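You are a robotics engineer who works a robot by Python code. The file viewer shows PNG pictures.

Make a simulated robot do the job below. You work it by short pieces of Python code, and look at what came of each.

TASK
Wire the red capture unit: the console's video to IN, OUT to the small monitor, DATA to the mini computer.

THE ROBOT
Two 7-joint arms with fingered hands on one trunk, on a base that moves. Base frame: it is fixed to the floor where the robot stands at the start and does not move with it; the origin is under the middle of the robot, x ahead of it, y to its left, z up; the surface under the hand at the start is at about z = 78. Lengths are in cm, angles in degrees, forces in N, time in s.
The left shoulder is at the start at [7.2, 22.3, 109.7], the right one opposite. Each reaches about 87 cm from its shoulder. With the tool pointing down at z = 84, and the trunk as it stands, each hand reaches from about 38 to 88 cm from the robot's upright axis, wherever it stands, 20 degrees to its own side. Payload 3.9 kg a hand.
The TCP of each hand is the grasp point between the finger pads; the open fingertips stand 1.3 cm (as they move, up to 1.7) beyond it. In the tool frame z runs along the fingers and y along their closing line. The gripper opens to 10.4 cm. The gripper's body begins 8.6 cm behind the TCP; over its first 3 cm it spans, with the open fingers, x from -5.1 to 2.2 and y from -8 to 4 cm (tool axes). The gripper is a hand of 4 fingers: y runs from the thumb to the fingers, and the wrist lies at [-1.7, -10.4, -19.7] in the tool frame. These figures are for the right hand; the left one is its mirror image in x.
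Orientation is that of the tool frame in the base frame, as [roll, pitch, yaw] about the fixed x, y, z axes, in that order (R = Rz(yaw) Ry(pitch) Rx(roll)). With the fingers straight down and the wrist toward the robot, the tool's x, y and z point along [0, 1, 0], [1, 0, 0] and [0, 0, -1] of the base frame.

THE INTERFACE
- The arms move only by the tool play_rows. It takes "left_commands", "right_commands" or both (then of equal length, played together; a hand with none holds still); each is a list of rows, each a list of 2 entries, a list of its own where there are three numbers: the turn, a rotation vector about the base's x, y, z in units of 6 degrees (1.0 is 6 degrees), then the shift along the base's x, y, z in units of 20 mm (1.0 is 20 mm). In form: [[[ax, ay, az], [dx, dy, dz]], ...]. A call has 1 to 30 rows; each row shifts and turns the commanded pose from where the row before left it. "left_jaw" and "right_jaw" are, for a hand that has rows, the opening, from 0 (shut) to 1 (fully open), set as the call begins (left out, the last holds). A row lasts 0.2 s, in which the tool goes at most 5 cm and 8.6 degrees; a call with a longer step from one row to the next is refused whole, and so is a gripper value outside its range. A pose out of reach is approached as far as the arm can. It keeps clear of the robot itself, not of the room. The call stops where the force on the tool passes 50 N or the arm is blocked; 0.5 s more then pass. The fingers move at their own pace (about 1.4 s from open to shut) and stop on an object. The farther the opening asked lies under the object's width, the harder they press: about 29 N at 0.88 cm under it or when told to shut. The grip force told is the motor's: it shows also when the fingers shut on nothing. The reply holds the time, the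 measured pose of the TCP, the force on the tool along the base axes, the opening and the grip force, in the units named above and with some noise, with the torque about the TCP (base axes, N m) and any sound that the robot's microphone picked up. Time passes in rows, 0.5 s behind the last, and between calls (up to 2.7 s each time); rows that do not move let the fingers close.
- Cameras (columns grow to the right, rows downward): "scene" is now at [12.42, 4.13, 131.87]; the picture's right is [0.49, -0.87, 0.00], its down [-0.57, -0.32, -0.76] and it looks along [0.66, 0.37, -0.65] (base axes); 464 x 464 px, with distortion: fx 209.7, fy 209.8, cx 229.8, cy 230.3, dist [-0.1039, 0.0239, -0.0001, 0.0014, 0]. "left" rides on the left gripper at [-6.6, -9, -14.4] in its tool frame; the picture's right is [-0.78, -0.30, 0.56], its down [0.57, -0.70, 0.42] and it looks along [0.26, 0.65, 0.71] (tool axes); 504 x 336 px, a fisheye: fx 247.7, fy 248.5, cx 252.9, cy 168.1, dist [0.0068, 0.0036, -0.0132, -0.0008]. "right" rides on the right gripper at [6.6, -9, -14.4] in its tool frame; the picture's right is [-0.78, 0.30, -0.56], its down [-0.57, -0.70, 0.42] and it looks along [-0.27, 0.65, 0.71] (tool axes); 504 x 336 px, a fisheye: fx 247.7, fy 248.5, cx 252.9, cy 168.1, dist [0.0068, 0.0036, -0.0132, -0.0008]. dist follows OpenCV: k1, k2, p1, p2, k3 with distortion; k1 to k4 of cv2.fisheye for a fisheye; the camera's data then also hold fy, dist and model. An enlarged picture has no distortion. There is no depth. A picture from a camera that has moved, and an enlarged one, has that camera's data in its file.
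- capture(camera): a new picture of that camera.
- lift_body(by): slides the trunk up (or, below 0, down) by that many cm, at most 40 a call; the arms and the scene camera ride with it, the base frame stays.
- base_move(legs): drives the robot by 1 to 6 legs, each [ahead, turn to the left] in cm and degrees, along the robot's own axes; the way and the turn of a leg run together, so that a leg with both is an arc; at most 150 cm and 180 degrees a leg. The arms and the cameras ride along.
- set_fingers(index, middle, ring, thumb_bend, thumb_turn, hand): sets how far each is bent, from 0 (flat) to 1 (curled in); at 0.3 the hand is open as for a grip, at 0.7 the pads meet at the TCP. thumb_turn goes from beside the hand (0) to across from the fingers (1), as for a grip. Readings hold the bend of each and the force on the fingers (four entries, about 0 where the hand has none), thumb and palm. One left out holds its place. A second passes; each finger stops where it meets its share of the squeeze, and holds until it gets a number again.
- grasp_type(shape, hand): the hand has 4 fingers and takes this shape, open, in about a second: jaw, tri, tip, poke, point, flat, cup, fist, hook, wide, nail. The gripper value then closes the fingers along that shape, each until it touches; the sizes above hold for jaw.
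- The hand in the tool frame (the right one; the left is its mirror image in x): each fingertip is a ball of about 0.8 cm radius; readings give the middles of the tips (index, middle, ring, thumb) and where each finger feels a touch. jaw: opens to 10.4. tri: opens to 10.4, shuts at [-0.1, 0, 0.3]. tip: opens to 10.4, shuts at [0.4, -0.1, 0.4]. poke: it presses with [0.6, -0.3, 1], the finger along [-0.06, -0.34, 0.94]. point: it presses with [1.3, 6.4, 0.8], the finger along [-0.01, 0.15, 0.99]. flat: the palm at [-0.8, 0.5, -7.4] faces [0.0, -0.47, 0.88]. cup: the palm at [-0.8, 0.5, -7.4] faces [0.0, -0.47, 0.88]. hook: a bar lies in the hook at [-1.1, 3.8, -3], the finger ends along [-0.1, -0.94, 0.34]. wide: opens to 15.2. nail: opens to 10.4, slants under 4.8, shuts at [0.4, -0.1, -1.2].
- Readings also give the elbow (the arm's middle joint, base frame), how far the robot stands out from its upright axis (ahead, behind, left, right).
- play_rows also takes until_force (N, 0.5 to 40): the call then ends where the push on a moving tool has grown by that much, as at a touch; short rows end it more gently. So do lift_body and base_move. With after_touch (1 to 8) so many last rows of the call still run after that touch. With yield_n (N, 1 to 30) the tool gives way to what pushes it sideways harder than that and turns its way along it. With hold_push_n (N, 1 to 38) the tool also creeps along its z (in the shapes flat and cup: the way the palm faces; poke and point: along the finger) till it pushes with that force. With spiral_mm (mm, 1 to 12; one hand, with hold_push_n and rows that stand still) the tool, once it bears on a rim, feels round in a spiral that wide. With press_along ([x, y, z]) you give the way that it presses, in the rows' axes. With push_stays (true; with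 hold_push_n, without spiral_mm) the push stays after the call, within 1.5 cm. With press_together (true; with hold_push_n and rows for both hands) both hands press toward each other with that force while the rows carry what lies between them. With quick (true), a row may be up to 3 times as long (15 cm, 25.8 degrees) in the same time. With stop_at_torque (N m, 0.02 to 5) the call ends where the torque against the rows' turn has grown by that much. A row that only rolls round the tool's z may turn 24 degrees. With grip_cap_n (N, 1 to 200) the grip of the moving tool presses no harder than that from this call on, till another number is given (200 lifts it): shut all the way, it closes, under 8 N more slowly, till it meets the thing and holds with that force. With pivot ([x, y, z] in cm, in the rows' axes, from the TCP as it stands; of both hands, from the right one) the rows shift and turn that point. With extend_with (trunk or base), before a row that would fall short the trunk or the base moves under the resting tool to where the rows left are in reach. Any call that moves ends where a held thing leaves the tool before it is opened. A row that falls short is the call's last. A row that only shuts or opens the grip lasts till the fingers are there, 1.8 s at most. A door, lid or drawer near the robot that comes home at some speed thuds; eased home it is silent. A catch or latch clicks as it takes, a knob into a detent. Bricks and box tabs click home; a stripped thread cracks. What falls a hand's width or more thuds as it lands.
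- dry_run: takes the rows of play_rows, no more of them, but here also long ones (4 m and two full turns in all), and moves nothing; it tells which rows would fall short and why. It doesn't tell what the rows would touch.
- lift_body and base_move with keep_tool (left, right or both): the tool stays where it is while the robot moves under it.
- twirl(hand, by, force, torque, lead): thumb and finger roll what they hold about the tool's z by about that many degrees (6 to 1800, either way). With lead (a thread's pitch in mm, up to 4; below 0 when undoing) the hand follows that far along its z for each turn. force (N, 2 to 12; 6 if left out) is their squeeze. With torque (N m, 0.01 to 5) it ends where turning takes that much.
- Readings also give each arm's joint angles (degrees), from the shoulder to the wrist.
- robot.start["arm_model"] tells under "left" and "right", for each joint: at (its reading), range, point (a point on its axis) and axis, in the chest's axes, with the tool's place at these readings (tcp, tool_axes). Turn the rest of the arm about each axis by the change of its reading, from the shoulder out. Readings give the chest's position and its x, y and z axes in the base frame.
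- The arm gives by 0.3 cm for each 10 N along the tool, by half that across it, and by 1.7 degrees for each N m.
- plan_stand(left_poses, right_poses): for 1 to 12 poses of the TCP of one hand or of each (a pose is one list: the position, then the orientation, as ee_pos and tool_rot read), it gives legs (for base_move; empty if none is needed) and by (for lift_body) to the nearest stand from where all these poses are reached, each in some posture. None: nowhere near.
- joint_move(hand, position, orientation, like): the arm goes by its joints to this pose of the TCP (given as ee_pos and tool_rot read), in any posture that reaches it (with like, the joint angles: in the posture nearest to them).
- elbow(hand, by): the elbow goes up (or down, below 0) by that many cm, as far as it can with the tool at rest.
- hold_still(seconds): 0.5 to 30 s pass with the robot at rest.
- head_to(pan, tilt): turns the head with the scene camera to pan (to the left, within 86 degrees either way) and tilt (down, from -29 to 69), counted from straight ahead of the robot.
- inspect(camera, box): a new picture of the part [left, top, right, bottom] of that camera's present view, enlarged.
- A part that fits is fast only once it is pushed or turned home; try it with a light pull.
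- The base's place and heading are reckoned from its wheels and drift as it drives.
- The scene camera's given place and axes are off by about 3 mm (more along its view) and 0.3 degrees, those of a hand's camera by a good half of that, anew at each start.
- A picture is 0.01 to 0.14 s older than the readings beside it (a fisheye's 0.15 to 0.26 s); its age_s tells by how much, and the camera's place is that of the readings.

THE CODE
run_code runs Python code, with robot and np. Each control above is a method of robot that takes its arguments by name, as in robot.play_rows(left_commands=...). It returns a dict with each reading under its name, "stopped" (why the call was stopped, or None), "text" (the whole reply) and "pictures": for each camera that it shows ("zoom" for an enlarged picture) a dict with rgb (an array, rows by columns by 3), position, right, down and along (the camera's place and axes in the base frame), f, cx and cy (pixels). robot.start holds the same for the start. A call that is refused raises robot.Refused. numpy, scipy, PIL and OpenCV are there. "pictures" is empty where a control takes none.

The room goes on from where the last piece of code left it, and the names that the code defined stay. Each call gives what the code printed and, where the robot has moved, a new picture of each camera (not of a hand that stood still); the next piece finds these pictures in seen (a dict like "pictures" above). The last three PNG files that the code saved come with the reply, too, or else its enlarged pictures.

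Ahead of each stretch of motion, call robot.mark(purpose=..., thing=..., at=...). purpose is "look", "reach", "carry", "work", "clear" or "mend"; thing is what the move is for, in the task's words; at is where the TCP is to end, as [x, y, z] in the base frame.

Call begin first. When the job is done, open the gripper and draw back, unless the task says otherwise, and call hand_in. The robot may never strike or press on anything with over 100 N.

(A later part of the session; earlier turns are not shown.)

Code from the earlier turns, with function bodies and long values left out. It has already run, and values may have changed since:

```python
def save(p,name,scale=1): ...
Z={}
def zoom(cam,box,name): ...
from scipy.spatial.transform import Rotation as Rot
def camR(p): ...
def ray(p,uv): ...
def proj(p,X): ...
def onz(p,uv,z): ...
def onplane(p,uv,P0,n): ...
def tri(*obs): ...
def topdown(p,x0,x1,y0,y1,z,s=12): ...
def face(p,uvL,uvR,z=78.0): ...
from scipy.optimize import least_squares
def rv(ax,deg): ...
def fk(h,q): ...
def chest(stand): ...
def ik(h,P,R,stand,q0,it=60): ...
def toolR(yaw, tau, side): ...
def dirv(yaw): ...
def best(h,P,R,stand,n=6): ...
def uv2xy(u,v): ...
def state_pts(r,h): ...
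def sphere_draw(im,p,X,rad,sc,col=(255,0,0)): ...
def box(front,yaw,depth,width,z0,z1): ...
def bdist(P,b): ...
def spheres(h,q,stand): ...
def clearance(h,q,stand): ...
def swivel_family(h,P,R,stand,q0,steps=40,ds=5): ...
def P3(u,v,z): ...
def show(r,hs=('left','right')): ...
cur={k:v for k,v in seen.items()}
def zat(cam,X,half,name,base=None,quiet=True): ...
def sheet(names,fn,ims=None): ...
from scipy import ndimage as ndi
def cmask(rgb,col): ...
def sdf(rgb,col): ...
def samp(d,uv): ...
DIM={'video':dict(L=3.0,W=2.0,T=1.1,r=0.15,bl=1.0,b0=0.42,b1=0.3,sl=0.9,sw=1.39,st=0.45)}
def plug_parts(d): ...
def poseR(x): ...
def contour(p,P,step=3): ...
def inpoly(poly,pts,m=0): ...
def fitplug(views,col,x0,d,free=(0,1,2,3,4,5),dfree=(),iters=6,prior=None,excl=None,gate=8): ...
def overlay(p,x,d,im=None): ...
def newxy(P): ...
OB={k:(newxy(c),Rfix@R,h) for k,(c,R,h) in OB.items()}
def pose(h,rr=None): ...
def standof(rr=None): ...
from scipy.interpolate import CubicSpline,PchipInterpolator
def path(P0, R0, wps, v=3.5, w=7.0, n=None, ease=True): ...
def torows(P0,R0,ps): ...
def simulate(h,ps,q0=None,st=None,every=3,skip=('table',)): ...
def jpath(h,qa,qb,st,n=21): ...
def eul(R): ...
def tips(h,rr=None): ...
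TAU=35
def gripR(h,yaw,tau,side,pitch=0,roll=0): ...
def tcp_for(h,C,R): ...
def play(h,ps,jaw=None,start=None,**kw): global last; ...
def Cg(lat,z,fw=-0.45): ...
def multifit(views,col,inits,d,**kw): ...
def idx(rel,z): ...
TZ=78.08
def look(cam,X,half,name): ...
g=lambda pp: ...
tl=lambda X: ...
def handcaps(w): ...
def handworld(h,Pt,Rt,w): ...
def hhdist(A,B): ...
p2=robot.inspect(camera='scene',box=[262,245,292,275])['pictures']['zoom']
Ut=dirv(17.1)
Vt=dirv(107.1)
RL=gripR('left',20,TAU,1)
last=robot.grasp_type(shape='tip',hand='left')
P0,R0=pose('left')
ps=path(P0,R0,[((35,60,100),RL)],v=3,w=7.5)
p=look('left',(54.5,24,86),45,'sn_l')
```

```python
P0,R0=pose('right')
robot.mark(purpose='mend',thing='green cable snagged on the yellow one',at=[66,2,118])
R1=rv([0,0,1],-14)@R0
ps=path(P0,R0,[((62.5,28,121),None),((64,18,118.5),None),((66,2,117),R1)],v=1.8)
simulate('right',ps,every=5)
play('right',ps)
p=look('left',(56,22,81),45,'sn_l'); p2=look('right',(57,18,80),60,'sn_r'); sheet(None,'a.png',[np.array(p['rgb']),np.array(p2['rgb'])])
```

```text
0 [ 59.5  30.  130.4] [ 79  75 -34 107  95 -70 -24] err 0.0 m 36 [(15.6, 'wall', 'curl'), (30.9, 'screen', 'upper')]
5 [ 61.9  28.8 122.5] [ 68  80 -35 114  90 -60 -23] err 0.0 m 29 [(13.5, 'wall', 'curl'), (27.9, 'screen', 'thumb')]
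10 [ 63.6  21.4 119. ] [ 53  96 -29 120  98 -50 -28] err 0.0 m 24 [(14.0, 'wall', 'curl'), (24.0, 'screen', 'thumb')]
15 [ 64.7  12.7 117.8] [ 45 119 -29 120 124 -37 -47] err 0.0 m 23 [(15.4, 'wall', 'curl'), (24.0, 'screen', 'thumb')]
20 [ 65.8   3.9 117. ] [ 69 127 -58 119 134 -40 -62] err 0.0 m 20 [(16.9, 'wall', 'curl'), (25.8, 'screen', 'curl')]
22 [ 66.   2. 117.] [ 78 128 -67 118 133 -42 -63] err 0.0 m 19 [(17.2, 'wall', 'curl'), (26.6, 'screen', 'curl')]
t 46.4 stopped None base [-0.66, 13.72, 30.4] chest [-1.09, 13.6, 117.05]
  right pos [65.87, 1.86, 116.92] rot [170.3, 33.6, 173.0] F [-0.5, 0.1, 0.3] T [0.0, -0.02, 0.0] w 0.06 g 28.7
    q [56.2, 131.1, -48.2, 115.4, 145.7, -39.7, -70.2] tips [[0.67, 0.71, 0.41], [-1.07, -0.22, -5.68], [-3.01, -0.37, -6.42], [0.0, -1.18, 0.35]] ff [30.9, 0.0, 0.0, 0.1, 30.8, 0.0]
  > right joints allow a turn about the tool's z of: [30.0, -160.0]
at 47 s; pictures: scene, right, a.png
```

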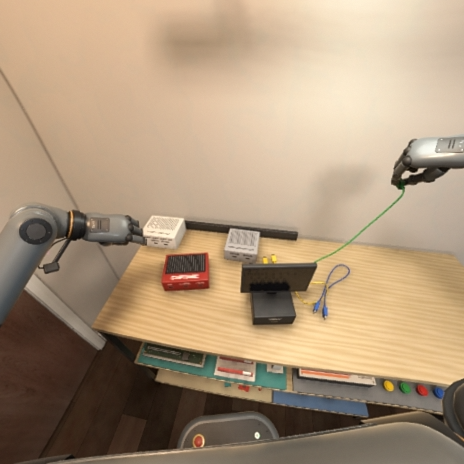

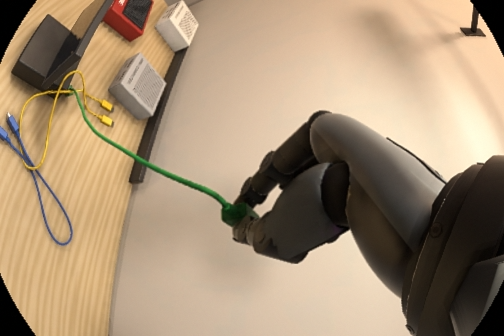

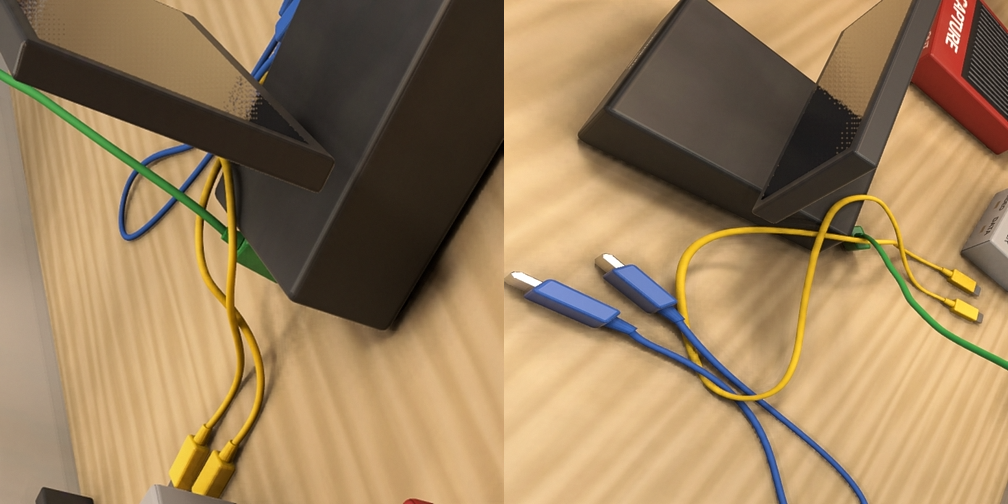

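```python
cur.update(seen)
p=robot.inspect(camera='right',box=[45,62,105,122])['pictures']['zoom']; Z['sn_r']=p
p2=zat('left',(54,21,80),24,'sn_l2')
sheet(None,'a.png',[np.array(p['rgb']),np.array(p2['rgb'])])
```

```text
at 47 s; pictures: a.png
```

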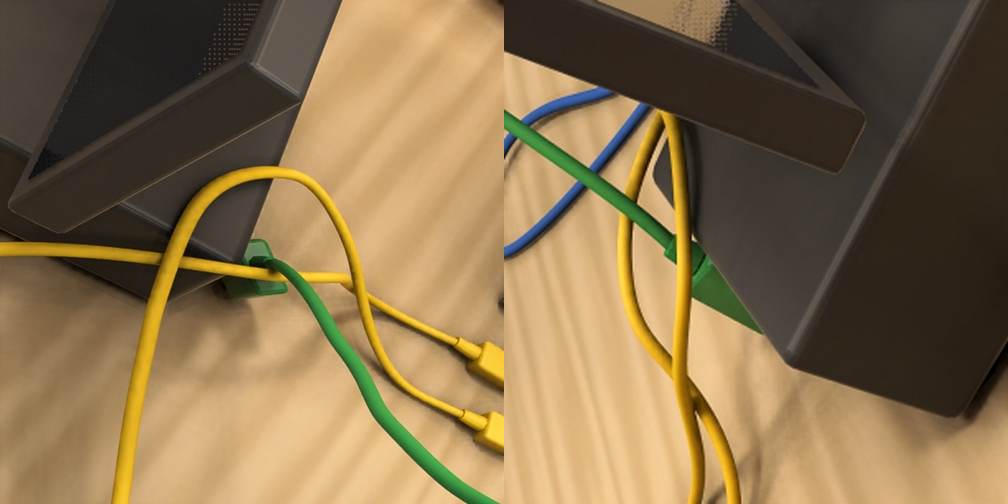

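```python
def dens(pts,n=200):
    pts=np.array(pts,float); s=np.r_[0,np.cumsum(np.linalg.norm(np.diff(pts,axis=0),axis=1))]; return CubicSpline(s,pts)(np.linspace(0,s[-1],n))
S1=dens([(660,112),(635,170),(624,240),(630,310),(665,370),(705,410),(730,490)])-[504,0]
S2=dens([(668,112),(680,180),(685,260),(680,340),(682,390),(698,440),(695,500)])-[504,0]
G=dens([(506,118),(580,172),(650,225),(675,248)])-[504,0]
def match(uv,C):
    o=[(tri((p,uv),(p2,c))) for c in C]; i=int(np.argmin([e[0] for _,e in o])); return o[i][0].round(1),o[i][1][0],i
for nm,pts in (('A',[(170,262),(220,269),(270,275),(320,277),(352,283),(400,308)]),('B',[(170,262),(195,210),(240,177),(290,176),(335,210),(357,280),(380,365)])):
    for uv in pts: print(nm,uv,'S1',match(uv,S1),'S2',match(uv,S2))
for uv in [(268,262),(290,275),(315,305)]: print('G',match(uv,G))
print(OB['monbase'])
```

```text
A (170, 262) S1 (array([52.2, 18.3, 83.6]), 0.16, 0) S2 (array([52.2, 18.4, 83.4]), 0.09, 0)
A (220, 269) S1 (array([52.9, 19.2, 83.9]), 0.01, 18) S2 (array([52.9, 19.9, 82.7]), 0.01, 35)
A (270, 275) S1 (array([53.7, 20.4, 83.9]), 0.0, 46) S2 (array([53.7, 21.6, 82.1]), 0.01, 75)
A (320, 277) S1 (array([54.4, 22. , 83.6]), 0.0, 80) S2 (array([54.5, 23.4, 81.8]), 0.0, 113)
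A (352, 283) S1 (array([55.4, 25.7, 79.9]), 0.0, 177) S2 (array([55.3, 24.7, 81.3]), 0.0, 143)
A (400, 308) S1 (array([56.7, 26.7, 79.4]), 0.47, 199) S2 (array([57. , 26.6, 79.9]), 0.03, 199)
B (170, 262) S1 (array([52.2, 18.3, 83.6]), 0.16, 0) S2 (array([52.2, 18.4, 83.4]), 0.09, 0)
B (195, 210) S1 (array([51.2, 19.8, 84.4]), 0.05, 0) S2 (array([51.1, 19.9, 84.2]), 0.0, 1)
B (240, 177) S1 (array([50.8, 21.4, 85.1]), 0.0, 15) S2 (array([50.8, 22.1, 84.2]), 0.0, 31)
B (290, 176) S1 (array([51.4, 22.8, 85.3]), 0.01, 43) S2 (array([51.4, 24.1, 83.7]), 0.0, 72)
B (335, 210) S1 (array([52.8, 23.9, 84.7]), 0.0, 81) S2 (array([52.9, 25.2, 83. ]), 0.0, 114)
B (357, 280) S1 (array([55.4, 26.1, 79.8]), 0.0, 183) S2 (array([55.3, 25. , 81.3]), 0.0, 149)
B (380, 365) S1 (array([58.4, 25. , 78. ]), 0.31, 199) S2 (array([58.5, 24.7, 78.7]), 0.01, 193)
G (array([53.4, 21.4, 83. ]), 0.06, 182)
G (array([53.8, 19.4, 86.2]), 0.0, 53)
G (array([54.6, 18.2, 87.4]), 0.26, 0)
(array([45.99, 22.4 , 80.62]), array([[ 0.89, -0.46,  0.  ],
       [ 0.46,  0.89,  0.  ],
       [ 0.  ,  0.  ,  1.  ]]), array([6.5 , 5.95, 2.88]))
at 47 s; pictures: none, as the robot has not moved
```

```python
P0,R0=pose('right')
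robot.mark(purpose='mend',thing='green cable snagged on the yellow one',at=[57,25,124.5])
R1=rv([0,0,1],14)@R0
ps=path(P0,R0,[((62,13,122.3),None),((57,25,124.6),R1)],v=2.2)
simulate('right',ps,every=5)
play('right',ps)
cur['right']=robot.capture(camera='right')['pictures']['right']
p2=look('left',(54,22,83),24,'sn_l2'); p=zat('right',(54,22,83),35,'sn_r')
sheet(None,'a.png',[np.array(p['rgb']),np.array(p2['rgb'])])
```

```text
0 [ 65.7   2.5 117.3] [ 64 129 -54 116 140 -41 -66] err 0.0 m 18 [(17.4, 'wall', 'curl'), (26.5, 'screen', 'curl')]
5 [ 62.7  11.2 121.7] [ 81 119 -57 121 125 -47 -48] err 0.0 m 23 [(17.8, 'wall', 'curl'), (27.1, 'screen', 'curl')]
10 [ 58.8  20.9 124.1] [ 85 105 -53 123 114 -50 -33] err 0.0 m 21 [(18.8, 'wall', 'curl'), (27.5, 'screen', 'thumb')]
13 [ 57.   25.  124.6] [ 86  99 -52 123 109 -51 -28] err 0.0 m 21 [(19.4, 'wall', 'curl'), (28.0, 'screen', 'thumb')]
t 50.3 stopped None base [-0.66, 13.72, 30.5] chest [-1.09, 13.62, 117.05]
  right pos [57.06, 25.06, 124.62] rot [170.0, 33.8, -173.0] F [-0.9, -0.3, -0.6] T [0.01, -0.03, 0.01] w 0.01 g 29.5
    q [62.9, 91.4, -25.5, 122.2, 102.7, -59.0, -25.0] tips [[0.67, 0.71, 0.41], [-1.07, -0.22, -5.68], [-3.01, -0.37, -6.42], [0.0, -1.18, 0.35]] ff [30.3, 0.0, 0.0, 0.0, 30.2, 0.0]
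  > right joints allow a turn about the tool's z of: [160.0, -170.0]
at 53 s; pictures: scene, right, a.png
```

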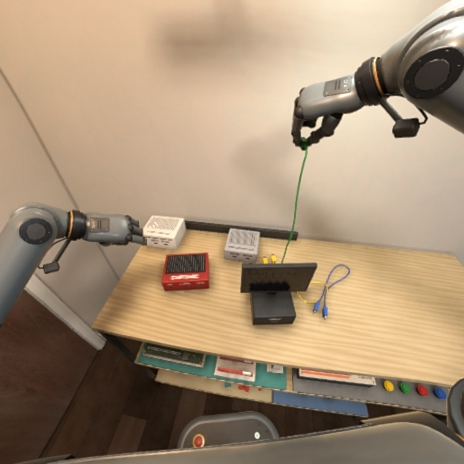

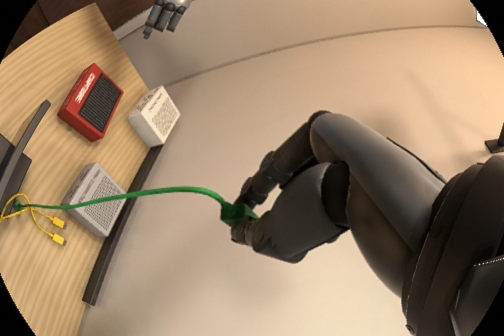

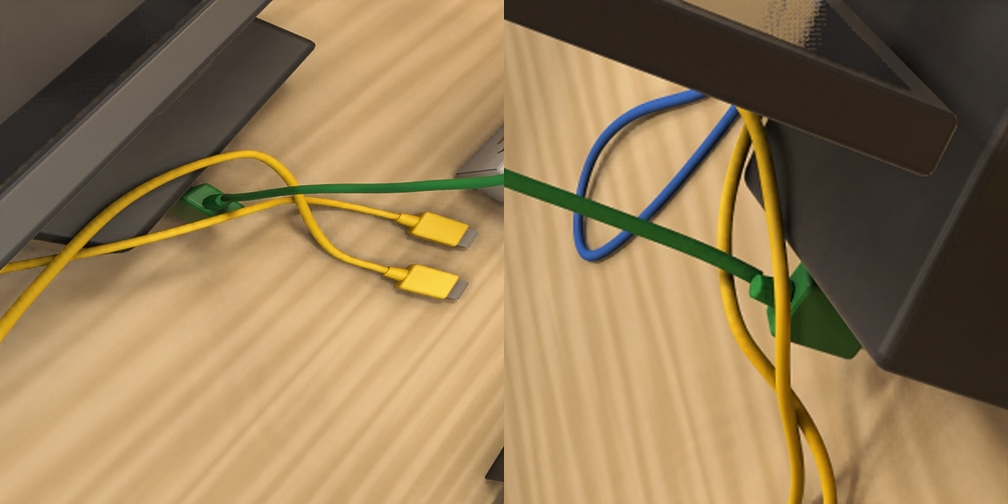

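```python
P0,R0=pose('right')
robot.mark(purpose='mend',thing='green cable snagged on the yellow one',at=[56,27,134])
ps=path(P0,R0,[((56,26.5,127),None),((56,27,134),R0)],v=1.3)
play('right',ps)
cur['right']=robot.capture(camera='right')['pictures']['right']
p2=look('left',(53,23,86),36,'sn_l2'); p=zat('right',(54,24,83),35,'sn_r')
sheet(None,'a.png',[np.array(p['rgb']),np.array(p2['rgb'])])
```

```text
t 55.9 stopped None base [-0.66, 13.72, 30.5] chest [-1.09, 13.62, 117.05]
  right pos [55.9, 27.02, 133.94] rot [170.7, 33.8, -172.7] F [0.0, -0.9, 0.2] T [-0.01, 0.02, -0.03] w 0.01 g 29.2
    q [81.3, 78.7, -28.1, 109.9, 100.4, -75.6, -22.1] tips [[0.74, 0.62, 0.41], [-1.07, -0.22, -5.68], [-3.01, -0.37, -6.42], [-0.17, -1.21, 0.32]] ff [28.1, 0.0, 0.0, 0.0, 28.0, 0.1]
  > right joints allow a turn about the tool's z of: [180.0, -150.0]
at 59 s; pictures: scene, right, a.png
```

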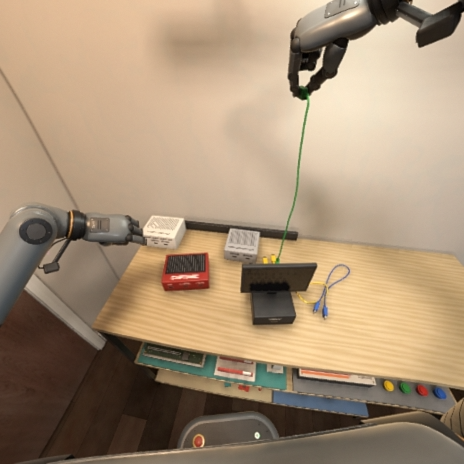

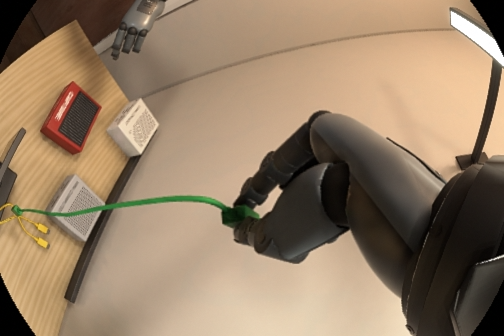

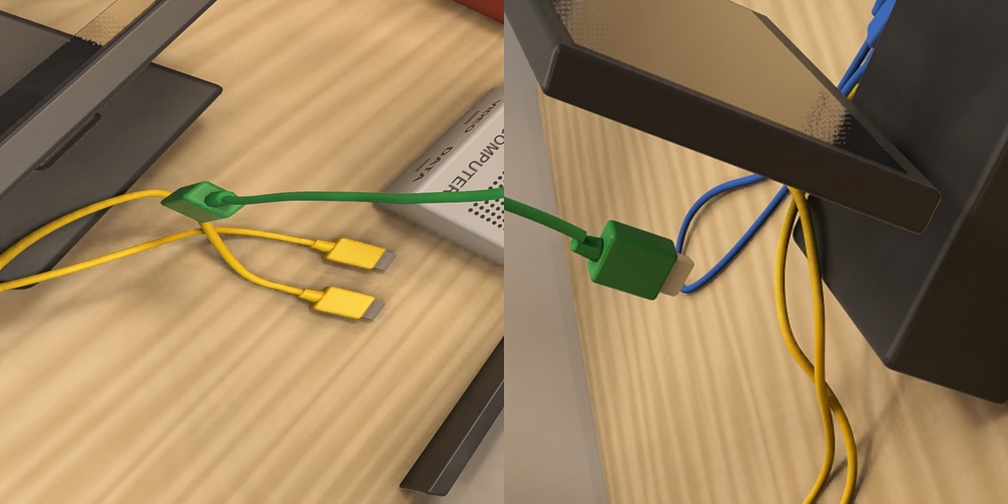

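```python
cur.update(seen)
P,R=pose('right')
p=zat('right',P,42,'k2'); p3=zat('scene',P,25,'k3'); cur['left']=robot.capture(camera='left')['pictures']['left']; p4=zat('left',P,25,'k4')
sheet(None,'a.png',[g(p),np.array(p3['rgb']),g(p4)])
o,d=ray(cur['right'],(470,160)); Qw=onplane(cur['right'],(470,160),Ut*85.5,Ut); print('lamp foot',Qw)
print([ (uv,(ray(cur['right'],uv)[1]).round(2)) for uv in [(452,12),(500,55)]],cur['right']['position'])
ph=Z['sn_r']; pl=Z['sn_l2']
print('hang',tri((ph,(215,197)),(pl,(587-504,247))))
save(cur['left'],'b.png',1.5)
```

```text
lamp foot [ 72.4   55.44 169.02]
[((452, 12), array([-0.02,  0.86,  0.51])), ((500, 55), array([0.12, 0.75, 0.65]))] [ 44.89  14.38 141.07]
hang (array([52.1 , 24.66, 92.6 ]), [0.15, 0.15])
at 64 s; pictures: a.png, b.png
```

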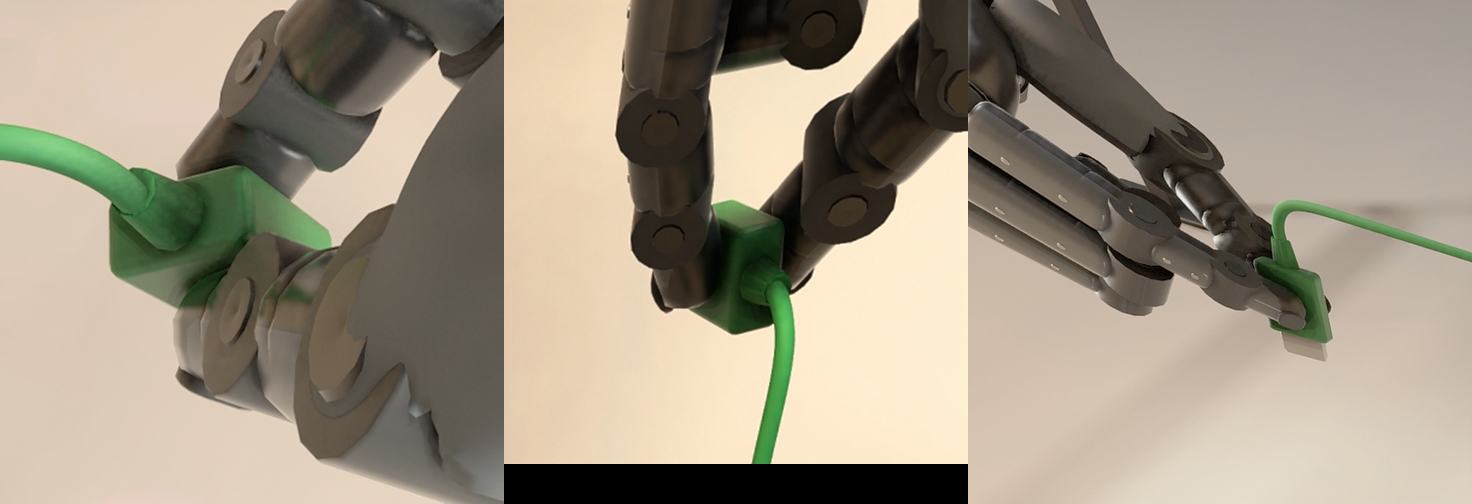

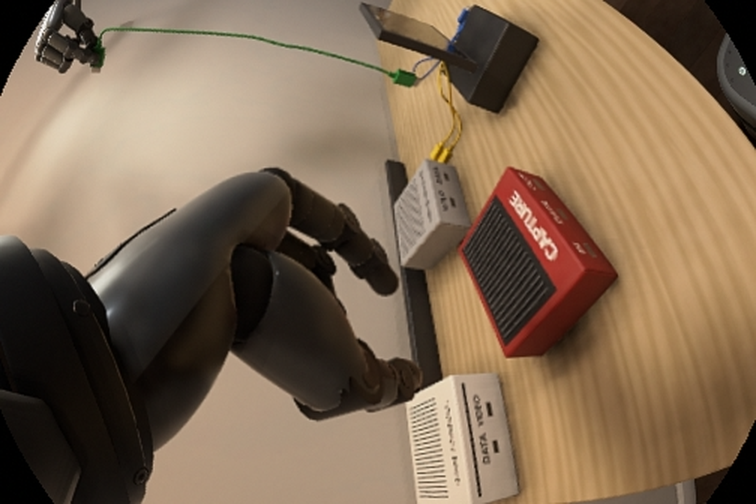

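```python
P0,R0=pose('right')
R1=rv([0,0,1],-53)@R0
robot.mark(purpose='carry',thing='green video cable',at=[33,47,126.5])
ps=path(P0,R0,[((49,39,134),None),((40,45.5,133),None),((33,47,126.5),R1)],v=2.0,w=4)
simulate('right',ps,every=4)
d=robot.dry_run(right_commands=torows(P0,R0,ps))['text']; print(d)
if d.startswith('every'):
    play('right',ps)
    p2=look('left',(29,49,84),60,'sn_l2'); p=look('scene',(29,49,84),50,'sn_s')
    sheet(None,'a.png',[np.array(p['rgb']),np.array(p2['rgb'])])
```

```text
0 [ 55.7  27.7 133.9] [ 82  78 -30 110  99 -75 -20] err 0.0 m 33 [(19.9, 'wall', 'curl'), (32.2, 'screen', 'upper')]
4 [ 52.6  34.2 134. ] [ 95  69 -44 112  84 -78   1] err 0.0 m 32 [(20.6, 'wall', 'curl'), (31.3, 'screen', 'upper')]
8 [ 47.8  40.2 134. ] [109  58 -59 109  75 -84  22] err 0.0 m 31 [(23.1, 'wall', 'curl'), (32.1, 'screen', 'upper')]
12 [ 41.7  44.8 133.3] [125  47 -72 104  77 -89  40] err 0.0 m 26 [(27.5, 'wall', 'curl'), (34.6, 'screen', 'upper')]
16 [ 35.5  46.7 129.7] [137  36 -83 101  85 -93  58] err 0.0 m 21 [(32.8, 'wall', 'curl'), (36.5, 'screen', 'thumb')]
19 [ 33.   47.  126.5] [142  31 -88 102  90 -94  67] err 0.0 m 21 [(34.8, 'screen', 'thumb'), (35.1, 'wall', 'curl')]
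every row is in reach
right fingertips at the last pose, as now bent (base frame): [[33.1, 47.8, 126.0], [30.6, 47.8, 131.9], [31.2, 46.7, 133.5], [32.4, 46.0, 126.3]]
t 70.5 stopped None base [-0.66, 13.72, 30.5] chest [-1.09, 13.65, 117.05]
  right pos [33.0, 47.0, 126.68] rot [170.0, 34.0, 134.3] F [0.4, -0.2, -0.3] T [0.01, 0.03, 0.03] w 0.06 g 29.0
    q [133.3, 30.2, -79.2, 102.1, 82.3, -101.4, 66.7] tips [[0.72, 0.72, 0.42], [-1.07, -0.22, -5.68], [-3.01, -0.37, -6.42], [0.16, -1.38, 0.31]] ff [31.3, 0.0, 0.0, 0.0, 31.3, 0.0]
  > right joints allow a turn about the tool's z of: [50.0, -120.0]
at 73 s; pictures: scene, right, a.png
```

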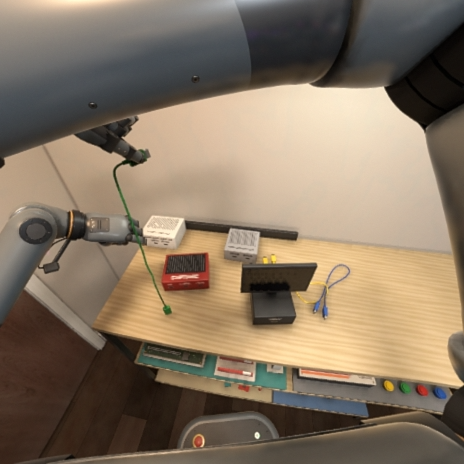

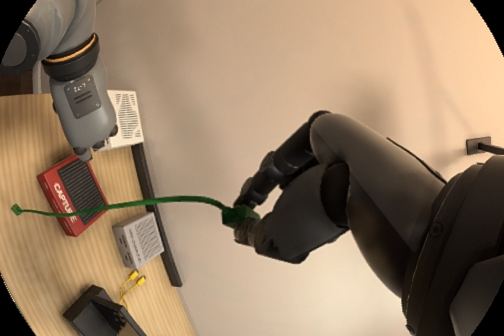

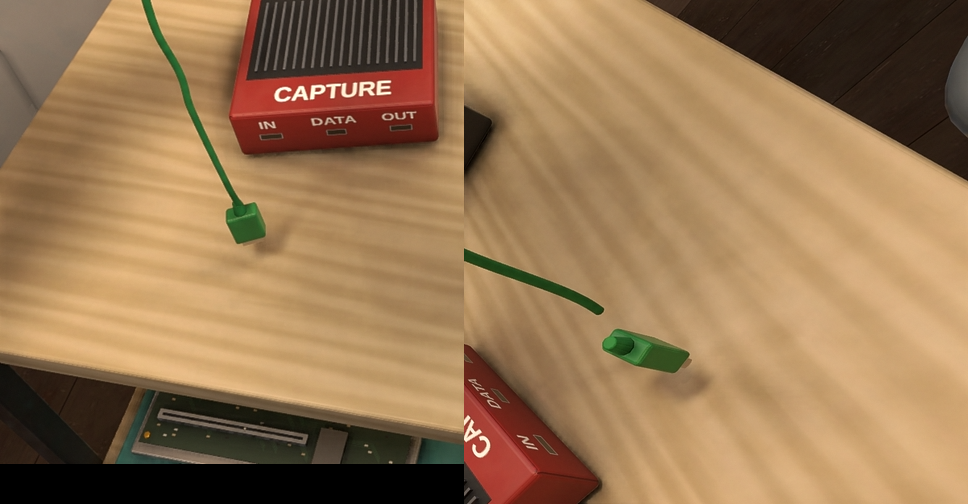

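```python
cur.update(seen)
def vinit(X,wyaw):  # hanging plug, tip down, wide direction at wyaw
    w=dirv(wyaw); a=np.array([0,0,-1.]); return np.array([a,w,np.cross(a,w)]).T
def xfromR(X,R): return [*X,*Rot.from_matrix(R).as_euler('xyz',degrees=True)]
for k in range(3):
    p2=look('left',(28,49,82),42,'sn_l2'); p=look('scene',(28,49,82),35,'sn_s'); p3=look('right',(28,49,82),30,'sn_r')
    def cen(pp):
        m=ndi.binary_opening(cmask(pp['rgb'],'green')>0,iterations=9); lab,n=ndi.label(m)
        if n==0: return None
        i=np.argmax(ndi.sum(m,lab,range(1,n+1)))+1; c=ndi.center_of_mass(lab==i); return (c[1],c[0])
    print(tri((p,cen(p)),(p2,cen(p2))))
sheet(None,'a.png',[np.array(q['rgb']) for q in (p,p2,p3)])
```

```text
(array([28.93, 48.5 , 83.1 ]), [0.05, 0.05])
(array([28.93, 48.5 , 83.1 ]), [0.05, 0.05])
(array([28.93, 48.5 , 83.1 ]), [0.05, 0.05])
at 77 s; pictures: a.png
```

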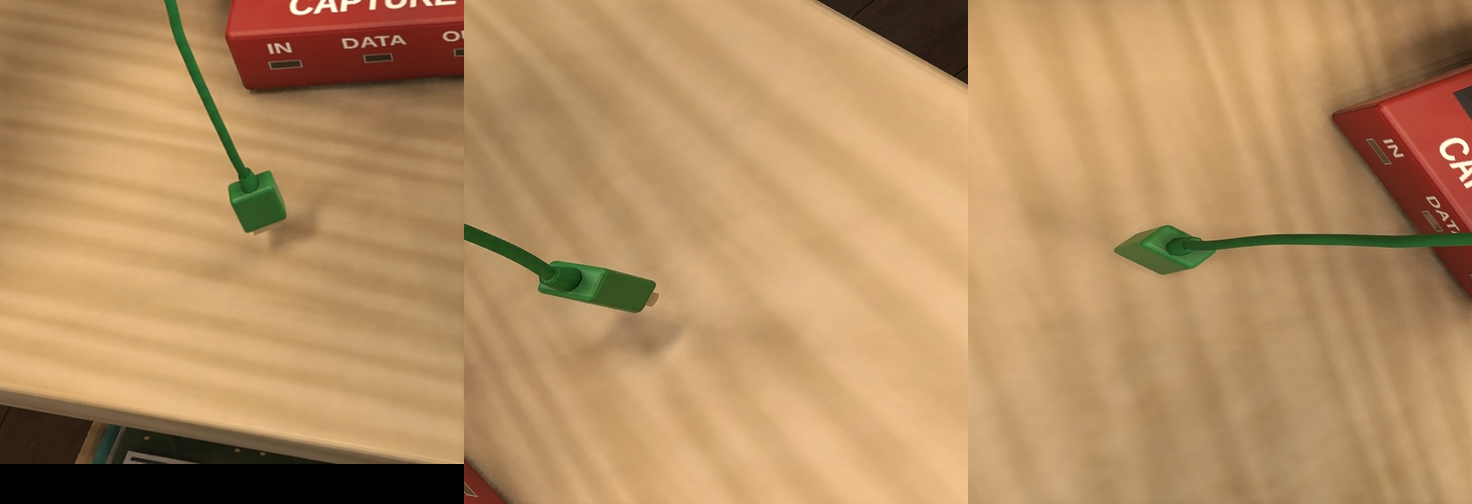

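```python
X0=np.array([28.93,48.5,83.0])
ini=[xfromR(X0,rv(dirv(w),t)@vinit(X0,w)) for w in (-60,-40) for t in (10,-10)]
x,e=multifit([p,p2,p3],'green',ini,DIM['video']); Rp=poseR(x); print(x,e,'axis',Rp[:,0],'wide',Rp[:,1],np.degrees(np.arctan2(Rp[1,1],Rp[0,1])))
sheet(None,'a.png',[overlay(q,x,DIM['video']) for q in (p,p2,p3)])
```

```text
[ 29.03  48.45  82.91 237.87  96.68 105.42] (1.33, 221) axis [ 0.03 -0.11 -0.99] wide [ 0.74 -0.67  0.1 ] -42.268396863121424
at 77 s; pictures: a.png
```

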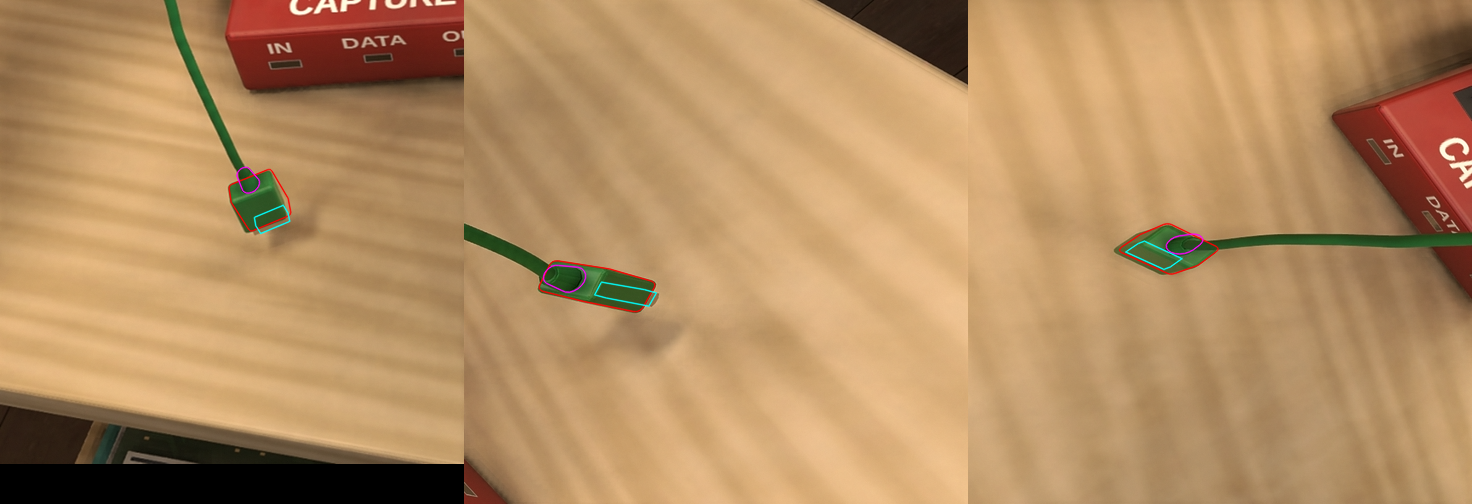

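```python
P0,R0=pose('right'); ab=dirv(48)
robot.mark(purpose='carry',thing='green video cable',at=(P0-5.5*ab-[0,0,5.0]).round(1).tolist())
ps=path(P0,R0,[(P0-0.6*ab-[0,0,2.5],None),(P0-2.6*ab-[0,0,3.4],None),(P0-5.5*ab-[0,0,5.0],R0)],v=0.9)
simulate('right',ps,every=20)
d=robot.dry_run(right_commands=torows(P0,R0,ps))['text']; print(d)
if d.startswith('every'):
    play('right',ps)
```

```text
0 [ 33.   47.  126.4] [137  31 -84 103  86 -97  67] err 0.0 m 17 [(34.7, 'screen', 'thumb'), (35.2, 'wall', 'curl')]
11 [ 29.3  42.9 121.7] [144  34 -87 117  92 -93  79] err 0.0 m 21 [(30.4, 'screen', 'curl'), (39.9, 'wall', 'curl')]
every row is in reach
right fingertips at the last pose, as now bent (base frame): [[29.5, 43.7, 121.0], [26.9, 43.7, 126.9], [27.6, 42.6, 128.5], [28.7, 41.9, 121.3]]
t 79.3 stopped None base [-0.66, 13.72, 30.5] chest [-1.11, 13.63, 117.01]
  right pos [29.38, 42.94, 121.58] rot [170.6, 34.0, 134.1] F [-0.4, -0.4, 0.0] T [0.03, -0.03, 0.02] w 0.06 g 29.1
    q [135.6, 33.2, -80.7, 116.3, 87.4, -100.9, 78.9] tips [[0.72, 0.72, 0.42], [-1.07, -0.22, -5.68], [-3.01, -0.37, -6.42], [-0.02, -1.23, 0.16]] ff [32.2, 0.1, 0.1, 0.0, 32.2, 0.1]
  > right joints allow a turn about the tool's z of: [60.0, -150.0]
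at 80 s; pictures: scene, right
```

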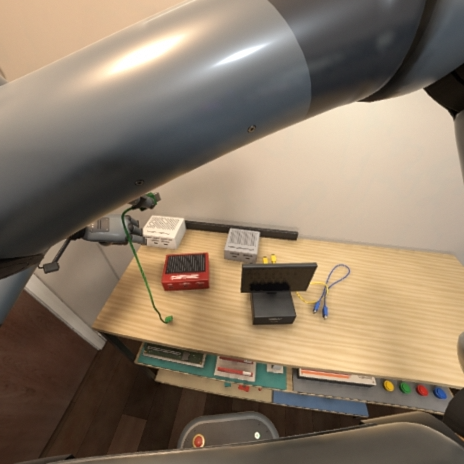

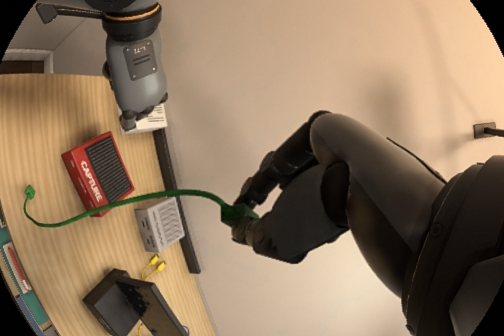

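```python
cur.update(seen)
X0=np.array([27.8,47,79.8])
p2=look('left',X0,42,'sn_l2'); p=look('scene',X0,30,'sn_s'); p3=look('right',X0,30,'sn_r')
X0,e=tri((p,cen(p)),(p2,cen(p2))); print(X0,e)
x,e=multifit([p,p2,p3],'green',[[*X0,0,pt,yw] for pt in (20,50) for yw in (30,60)],DIM['video']); print(x,e)
sheet(None,'a.png',[overlay(q,x,DIM['video']) for q in (p,p2,p3)])
```

```text
[27.39 47.47 80.26] [0.17, 0.17]
[27.74 47.45 79.95 -4.39 56.15 38.63] (1.58, 210)
at 80 s; pictures: a.png
```

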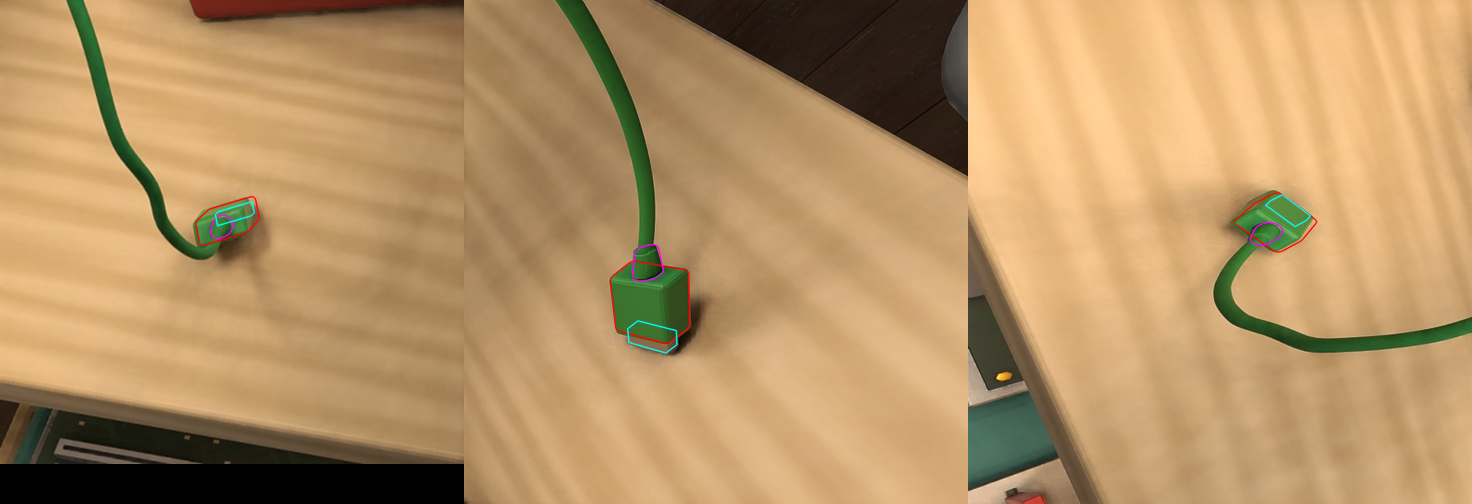

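```python
def play2(psl,psr,jl=None,jr=None,**kw):
    global last
    rl=torows(*pose('left'),psl); rr=torows(*pose('right'),psr); n=max(len(rl),len(rr)); z=[[0,0,0],[0,0,0]]
    rl+= [z]*(n-len(rl)); rr+=[z]*(n-len(rr))
    d=robot.dry_run(left_commands=rl,right_commands=rr)['text']
    if not d.startswith('every'): print(d); return None
    args=dict(left_commands=rl,right_commands=rr)
    if jl is not None: args['left_jaw']=jl
    if jr is not None: args['right_jaw']=jr
    last=robot.play_rows(**args,**kw); show(last); return last
Pr,Rr=pose('right'); Pl,Rl=pose('left')
RL=gripR('left',43,TAU,1,pitch=36)
Ch=np.array([27.6,48.0,85.0]); Pt=tcp_for('left',Ch,RL)
psl=path(Pl,Rl,[(Pt+[1.5,3,5],None),(Pt,RL)],v=2.2,w=5)
psr=path(Pr,Rr,[(Pr-1.5*ab-[0,0,2.8],Rr)],n=8)
simulate('left',psl,every=3)
robot.mark(purpose='reach',thing='green video cable plug for the console',at=[27.2,47.1,80])
play2(psl,psr,jl=0.36)
```

```text
0 [34.4 59.7 99.6] [ 10  54   2 126  86 -69 -62] err 0.0 m 17 [(17.8, 'cap', 'curl'), (23.2, 'con', 'curl')]
3 [32.2 56.1 96.2] [  6  56  -2 132  80 -67 -47] err 0.0 m 11 [(14.4, 'cap', 'curl'), (22.3, 'con', 'curl')]
6 [30.1 52.5 92. ] [  4  57  -9 136  74 -67 -33] err 0.0 m 8 [(10.8, 'cap', 'curl'), (21.0, 'screen', 'palm')]
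9 [28.4 49.3 87.2] [  3  55 -17 135  68 -68 -21] err 0.0 m 8 [(6.7, 'cap', 'curl'), (19.1, 'screen', 'palm')]
11 [27.9 48.3 85.4] [  3  54 -20 134  66 -68 -18] err 0.0 m 9 [(5.6, 'cap', 'curl'), (18.5, 'screen', 'palm')]
t 82.4 stopped None base [-0.66, 13.72, 30.5] chest [-1.13, 13.62, 117.0]
  left pos [28.09, 48.19, 85.33] rot [179.4, 1.2, 55.3] F [0.4, -0.1, -0.3] T [0.01, 0.01, 0.0] w 3.79 g 0.0
    q [2.2, 50.0, -18.4, 134.3, 63.8, -72.1, -18.7] tips [[-0.93, 2.65, 0.41], [1.07, -0.34, -4.6], [3.02, -0.75, -5.41], [0.03, -2.66, 0.34]] ff [0.1, 0.1, 0.0, 0.0, 0.0, 0.0]
  right pos [28.17, 41.8, 118.86] rot [170.6, 33.7, 134.1] F [-0.8, 0.3, -0.1] T [0.01, 0.01, -0.01] w 0.06 g 28.2
    q [135.4, 32.9, -81.8, 121.0, 87.6, -100.2, 84.1] tips [[0.72, 0.72, 0.42], [-1.07, -0.22, -5.68], [-3.01, -0.37, -6.42], [-0.02, -1.23, 0.16]] ff [32.4, 0.0, 0.0, 0.1, 32.2, 0.0]
  > left joints allow a turn about the tool's z of: [190.0, -130.0]
  > right joints allow a turn about the tool's z of: [50.0, -150.0]
at 82 s; pictures: scene, right, left
```

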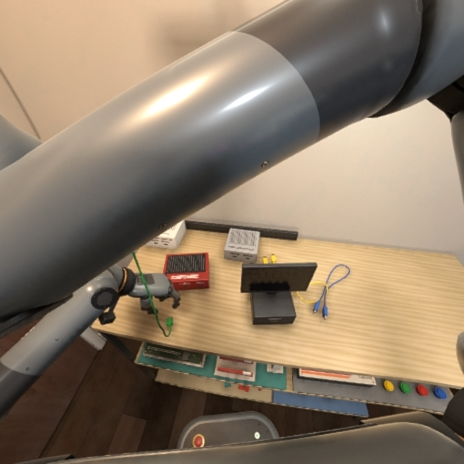

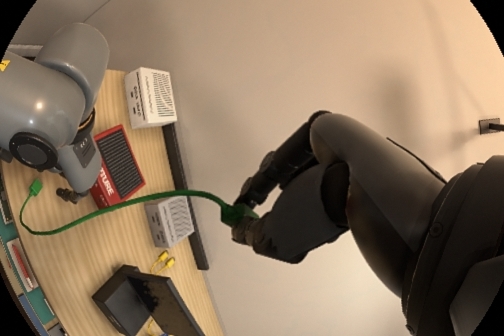

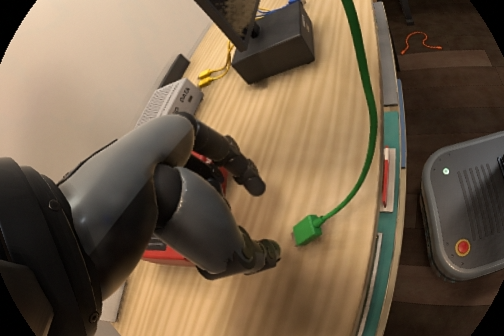

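```python
cur.update(seen)
X0=np.array([27.4,47.1,79.6])
p2=zat('left',X0,42,'b_l'); p=zat('scene',X0,30,'b_s'); p3=zat('right',X0,30,'b_r')
xs,e=multifit([p2],'green',[[*X0,0,pt,yw] for pt in (20,40) for yw in (30,55)],DIM['video']); print('left only',xs,e)
x,e=multifit([p,p2,p3],'green',[xs],DIM['video']); print('all',x,e)
li,lt=tips('left'); p4=zat('left',(li+lt)/2,55,'tl'); im=g(p4).copy()
for X_ in (li,lt): sphere_draw(im,p4,X_,0.7,1)
sheet(None,'a.png',[overlay(p2,xs,DIM['video']),overlay(p,x,DIM['video']),overlay(p3,x,DIM['video'])]); sheet(None,'b.png',[im])
print('lowest',(plug_parts(DIM['video'])[2]@poseR(xs).T+xs[:3])[:,2].min())
```

```text
left only [27.17 46.99 78.79  0.41 29.71 45.05] (0.7, 154)
all [27.04 47.02 79.07 -0.25 31.57 44.19] (1.65, 281)
lowest 77.52443397800623
at 82 s; pictures: a.png, b.png
```

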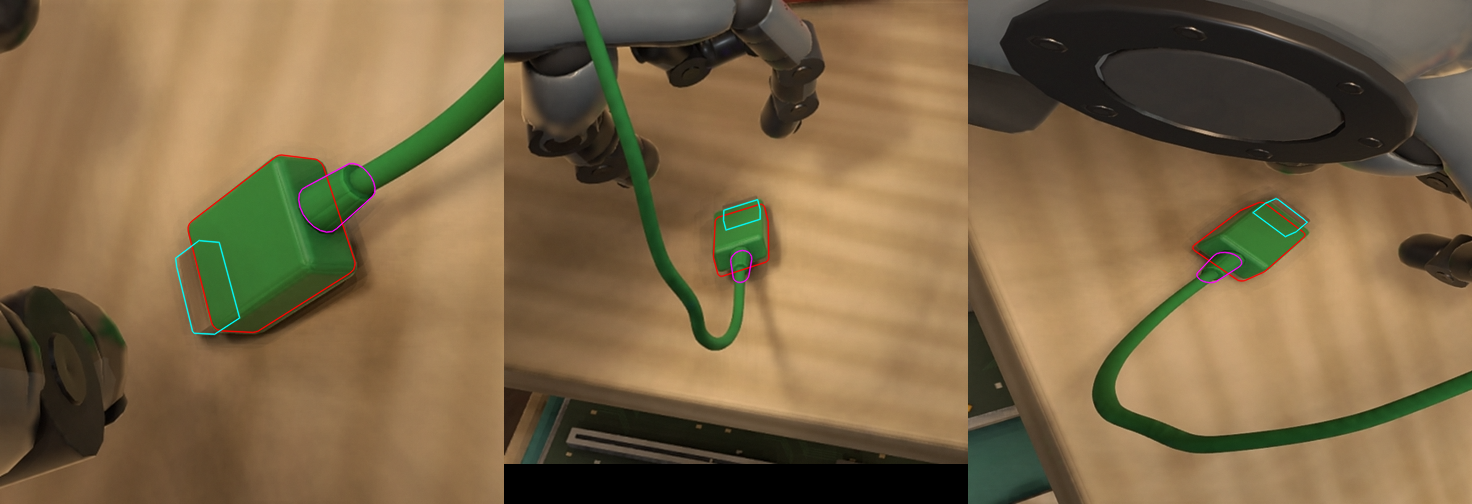

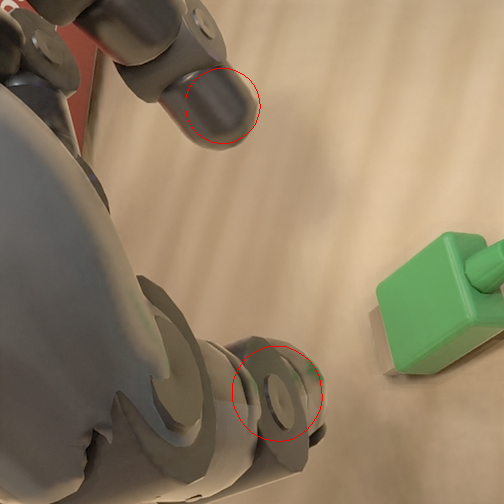

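```python
def edge_find(img,uv,nr,half=6):
    s=np.arange(-half,half+0.01,0.5); pts=uv[:,None,:]+s[None,:,None]*nr[:,None,:]
    prof=np.stack([ndi.map_coordinates(img[...,c],[pts[...,1],pts[...,0]],order=1,mode='nearest') for c in range(3)],-1)
    k=4; ci=prof[:,:k].mean(1); co=prof[:,-k:].mean(1)
    gr=np.diff(prof,axis=1); d=co-ci; con=np.linalg.norm(d,axis=1)
    gm=np.clip((gr*d[:,None]).sum(-1)/(con[:,None]+1e-6),0,None); gm=ndi.gaussian_filter1d(gm,1.5,axis=1)
    sm=(s[1:]+s[:-1])/2; i=gm.argmax(1); w=gm*(np.abs(sm[None]-sm[i][:,None])<=1.6)
    off=(w*sm).sum(1)/(w.sum(1)+1e-9)
    return off,con,ci,co
def iscol(c,col):
    R_,G_,B_=c[:,0],c[:,1],c[:,2]; s=R_+G_+B_+30
    if col=='green': return (G_-R_)/s>0.06
    if col=='blue': return (B_-R_)/s>0.04
    return ((G_-B_)/s>0.22)&((R_-B_)/s>0.27)
def feat(rgb):
    a=np.array(rgb,float); s=a.sum(-1,keepdims=True)+30; return a/s*400+a*0.25, a
def refine(views,col,x0,d,free=(0,1,2,3,4,5),dfree=(),iters=4,prior=None,excl=None,shift=None,ret=False):
    x=np.array(x0,float); d=dict(d); free=list(free); F=[feat(p['rgb']) for p in views]
    for it in range(iters):
        parts=[q@poseR(x).T+x[:3] for q in plug_parts(d)]; sel=[]
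        for k,p in enumerate(views):
            C=[contour(p,q,2.5) for q in parts]
            cab=proj(p,np.array([[-d['L']/2-d['bl'],0,0]])@poseR(x).T+x[:3]); sc=p['f']/np.linalg.norm(x[:3]-p['position'])
            for a_ in (0,1):
                i,j,t,poly=C[a_]; U=proj(p,parts[a_]); uv=U[i]*(1-t)[:,None]+U[j]*t[:,None]; tg=U[j]-U[i]; tg/=np.linalg.norm(tg,axis=1)[:,None]+1e-9
                nr=np.stack([tg[:,1],-tg[:,0]],1); nr*=np.sign(((uv-poly.mean(0))*nr).sum(1))[:,None]
                hw=7 if it<2 else 5
                off,con,_,_=edge_find(F[k][0],uv,nr,hw); e=uv+off[:,None]*nr
                sm=lambda q:np.stack([ndi.map_coordinates(F[k][1][...,c],[q[:,1],q[:,0]],order=1,mode='nearest') for c in range(3)],-1)
                ok=iscol(sm(e-3*nr),col)&~iscol(sm(e+3*nr),col)&(con>15)&(np.abs(off)<hw-1)&~inpoly(C[1-a_][3],uv,2)&(np.linalg.norm(uv-cab,axis=1)>0.36*sc)
                if poseR(x)[:,0]@(p['position']-x[:3])>0: ok&=~inpoly(C[2][3],uv,2)
                ok&=(uv>8).all(1)&(uv<p['rgb'].shape[0]-9).all(1)
                if excl is not None: ok&=~excl(k,uv)
                sel.append((k,a_,i[ok],j[ok],t[ok],e[ok],nr[ok]))
        def res(v):
            xx=x.copy(); xx[free]=v[:len(free)]; dd=dict(d); dd.update(zip(dfree,v[len(free):len(free)+len(dfree)]))
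            sh=v[len(free)+len(dfree):].reshape(-1,2); pp=[q@poseR(xx).T+xx[:3] for q in plug_parts(dd)[:2]]; o=[]
            for k,a_,i,j,t,e,nr in sel:
                if len(i)>1:
                    uv=proj(views[k],pp[a_][i]*(1-t)[:,None]+pp[a_][j]*t[:,None])
                    if shift is not None: uv=uv+sh[k]
                    o.append(((uv-e)*nr).sum(1))
            if prior is not None: o.append(prior(xx))
            if shift is not None: o.append((sh/np.array(shift)[:,None]).ravel())
            return np.concatenate(o)
        ns=2*len(views) if shift is not None else 0
        v0=np.r_[x[free],[d[k] for k in dfree],np.zeros(ns)]
        s=least_squares(res,v0,loss='soft_l1',f_scale=0.7,x_scale=np.r_[[0.03 if f<3 else 1 for f in free],[0.03]*len(dfree),np.ones(ns)],max_nfev=25)
        x[free]=s.x[:len(free)]; d.update(zip(dfree,s.x[len(free):len(free)+len(dfree)]))
    info=(round(float(np.median(np.abs(s.fun))),2),len(s.fun))
    if ret: return x,d,info,sel
    return x,d,info
rd=lambda d:{k:round(float(v),3) for k,v in d.items()}
df=('L','W','T','r','bl','b0','b1')
x_,d_,e=refine([Z['g_r2'],Z['g_r3']],'green',[76.57,13.81,78.93,90,0,11.4],DIM['video'],dfree=df); print(x_,rd(d_),e)
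x_,d_,e=refine([Z['g_r5']],'green',[77.06,12.36,78.5,180,0,10.7],DIM['video'],free=(0,1,3,4,5),dfree=df); print(x_,rd(d_),e)
x_,d_,e=refine([Z['z10']],'green',[76.76,12.09,78.75,90,0,10.6],DIM['video'],free=(0,1,5),dfree=('L','W','T')); print(x_,rd(d_),e)
low=lambda x:np.array([((plug_parts(DIM['video'])[2]@poseR(x).T+x[:3])[:,2].min()-77.95)*200])
x_,d_,e=refine([p2],'green',xs,DIM['video'],dfree=df,prior=low,iters=6); print(x_,rd(d_),e)
x_,d_,e=refine([p2],'green',xs,DIM['video']); print(x_,e)
```

```text
[76.53 13.77 78.97 89.5   0.23 11.86] {'L': 2.749, 'W': 1.907, 'T': 1.012, 'r': 0.098, 'bl': 0.923, 'b0': 0.423, 'b1': 0.303, 'sl': 0.9, 'sw': 1.39, 'st': 0.45} (0.21, 296)
[ 76.99  12.28  78.5  178.94   0.53  11.8 ] {'L': 2.823, 'W': 1.948, 'T': 1.06, 'r': 0.142, 'bl': 107.542, 'b0': 0.342, 'b1': -3.231, 'sl': 0.9, 'sw': 1.39, 'st': 0.45} (0.2, 157)
[76.75 12.09 78.75 90.    0.   10.88] {'L': 2.508, 'W': 2.381, 'T': 1.043, 'r': 0.18, 'bl': 1.0, 'b0': 0.4, 'b1': 0.3, 'sl': 0.9, 'sw': 1.39, 'st': 0.45} (0.24, 138)
[26.91 47.04 79.29 -0.56 32.11 44.16] {'L': 2.775, 'W': 1.993, 'T': 1.082, 'r': 0.206, 'bl': 33.194, 'b0': 0.399, 'b1': -3.217, 'sl': 0.9, 'sw': 1.39, 'st': 0.45} (0.16, 100)
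[26.97 47.03 79.17 -0.73 31.57 44.32] (0.26, 164)
at 82 s; pictures: none, as the robot has not moved
```

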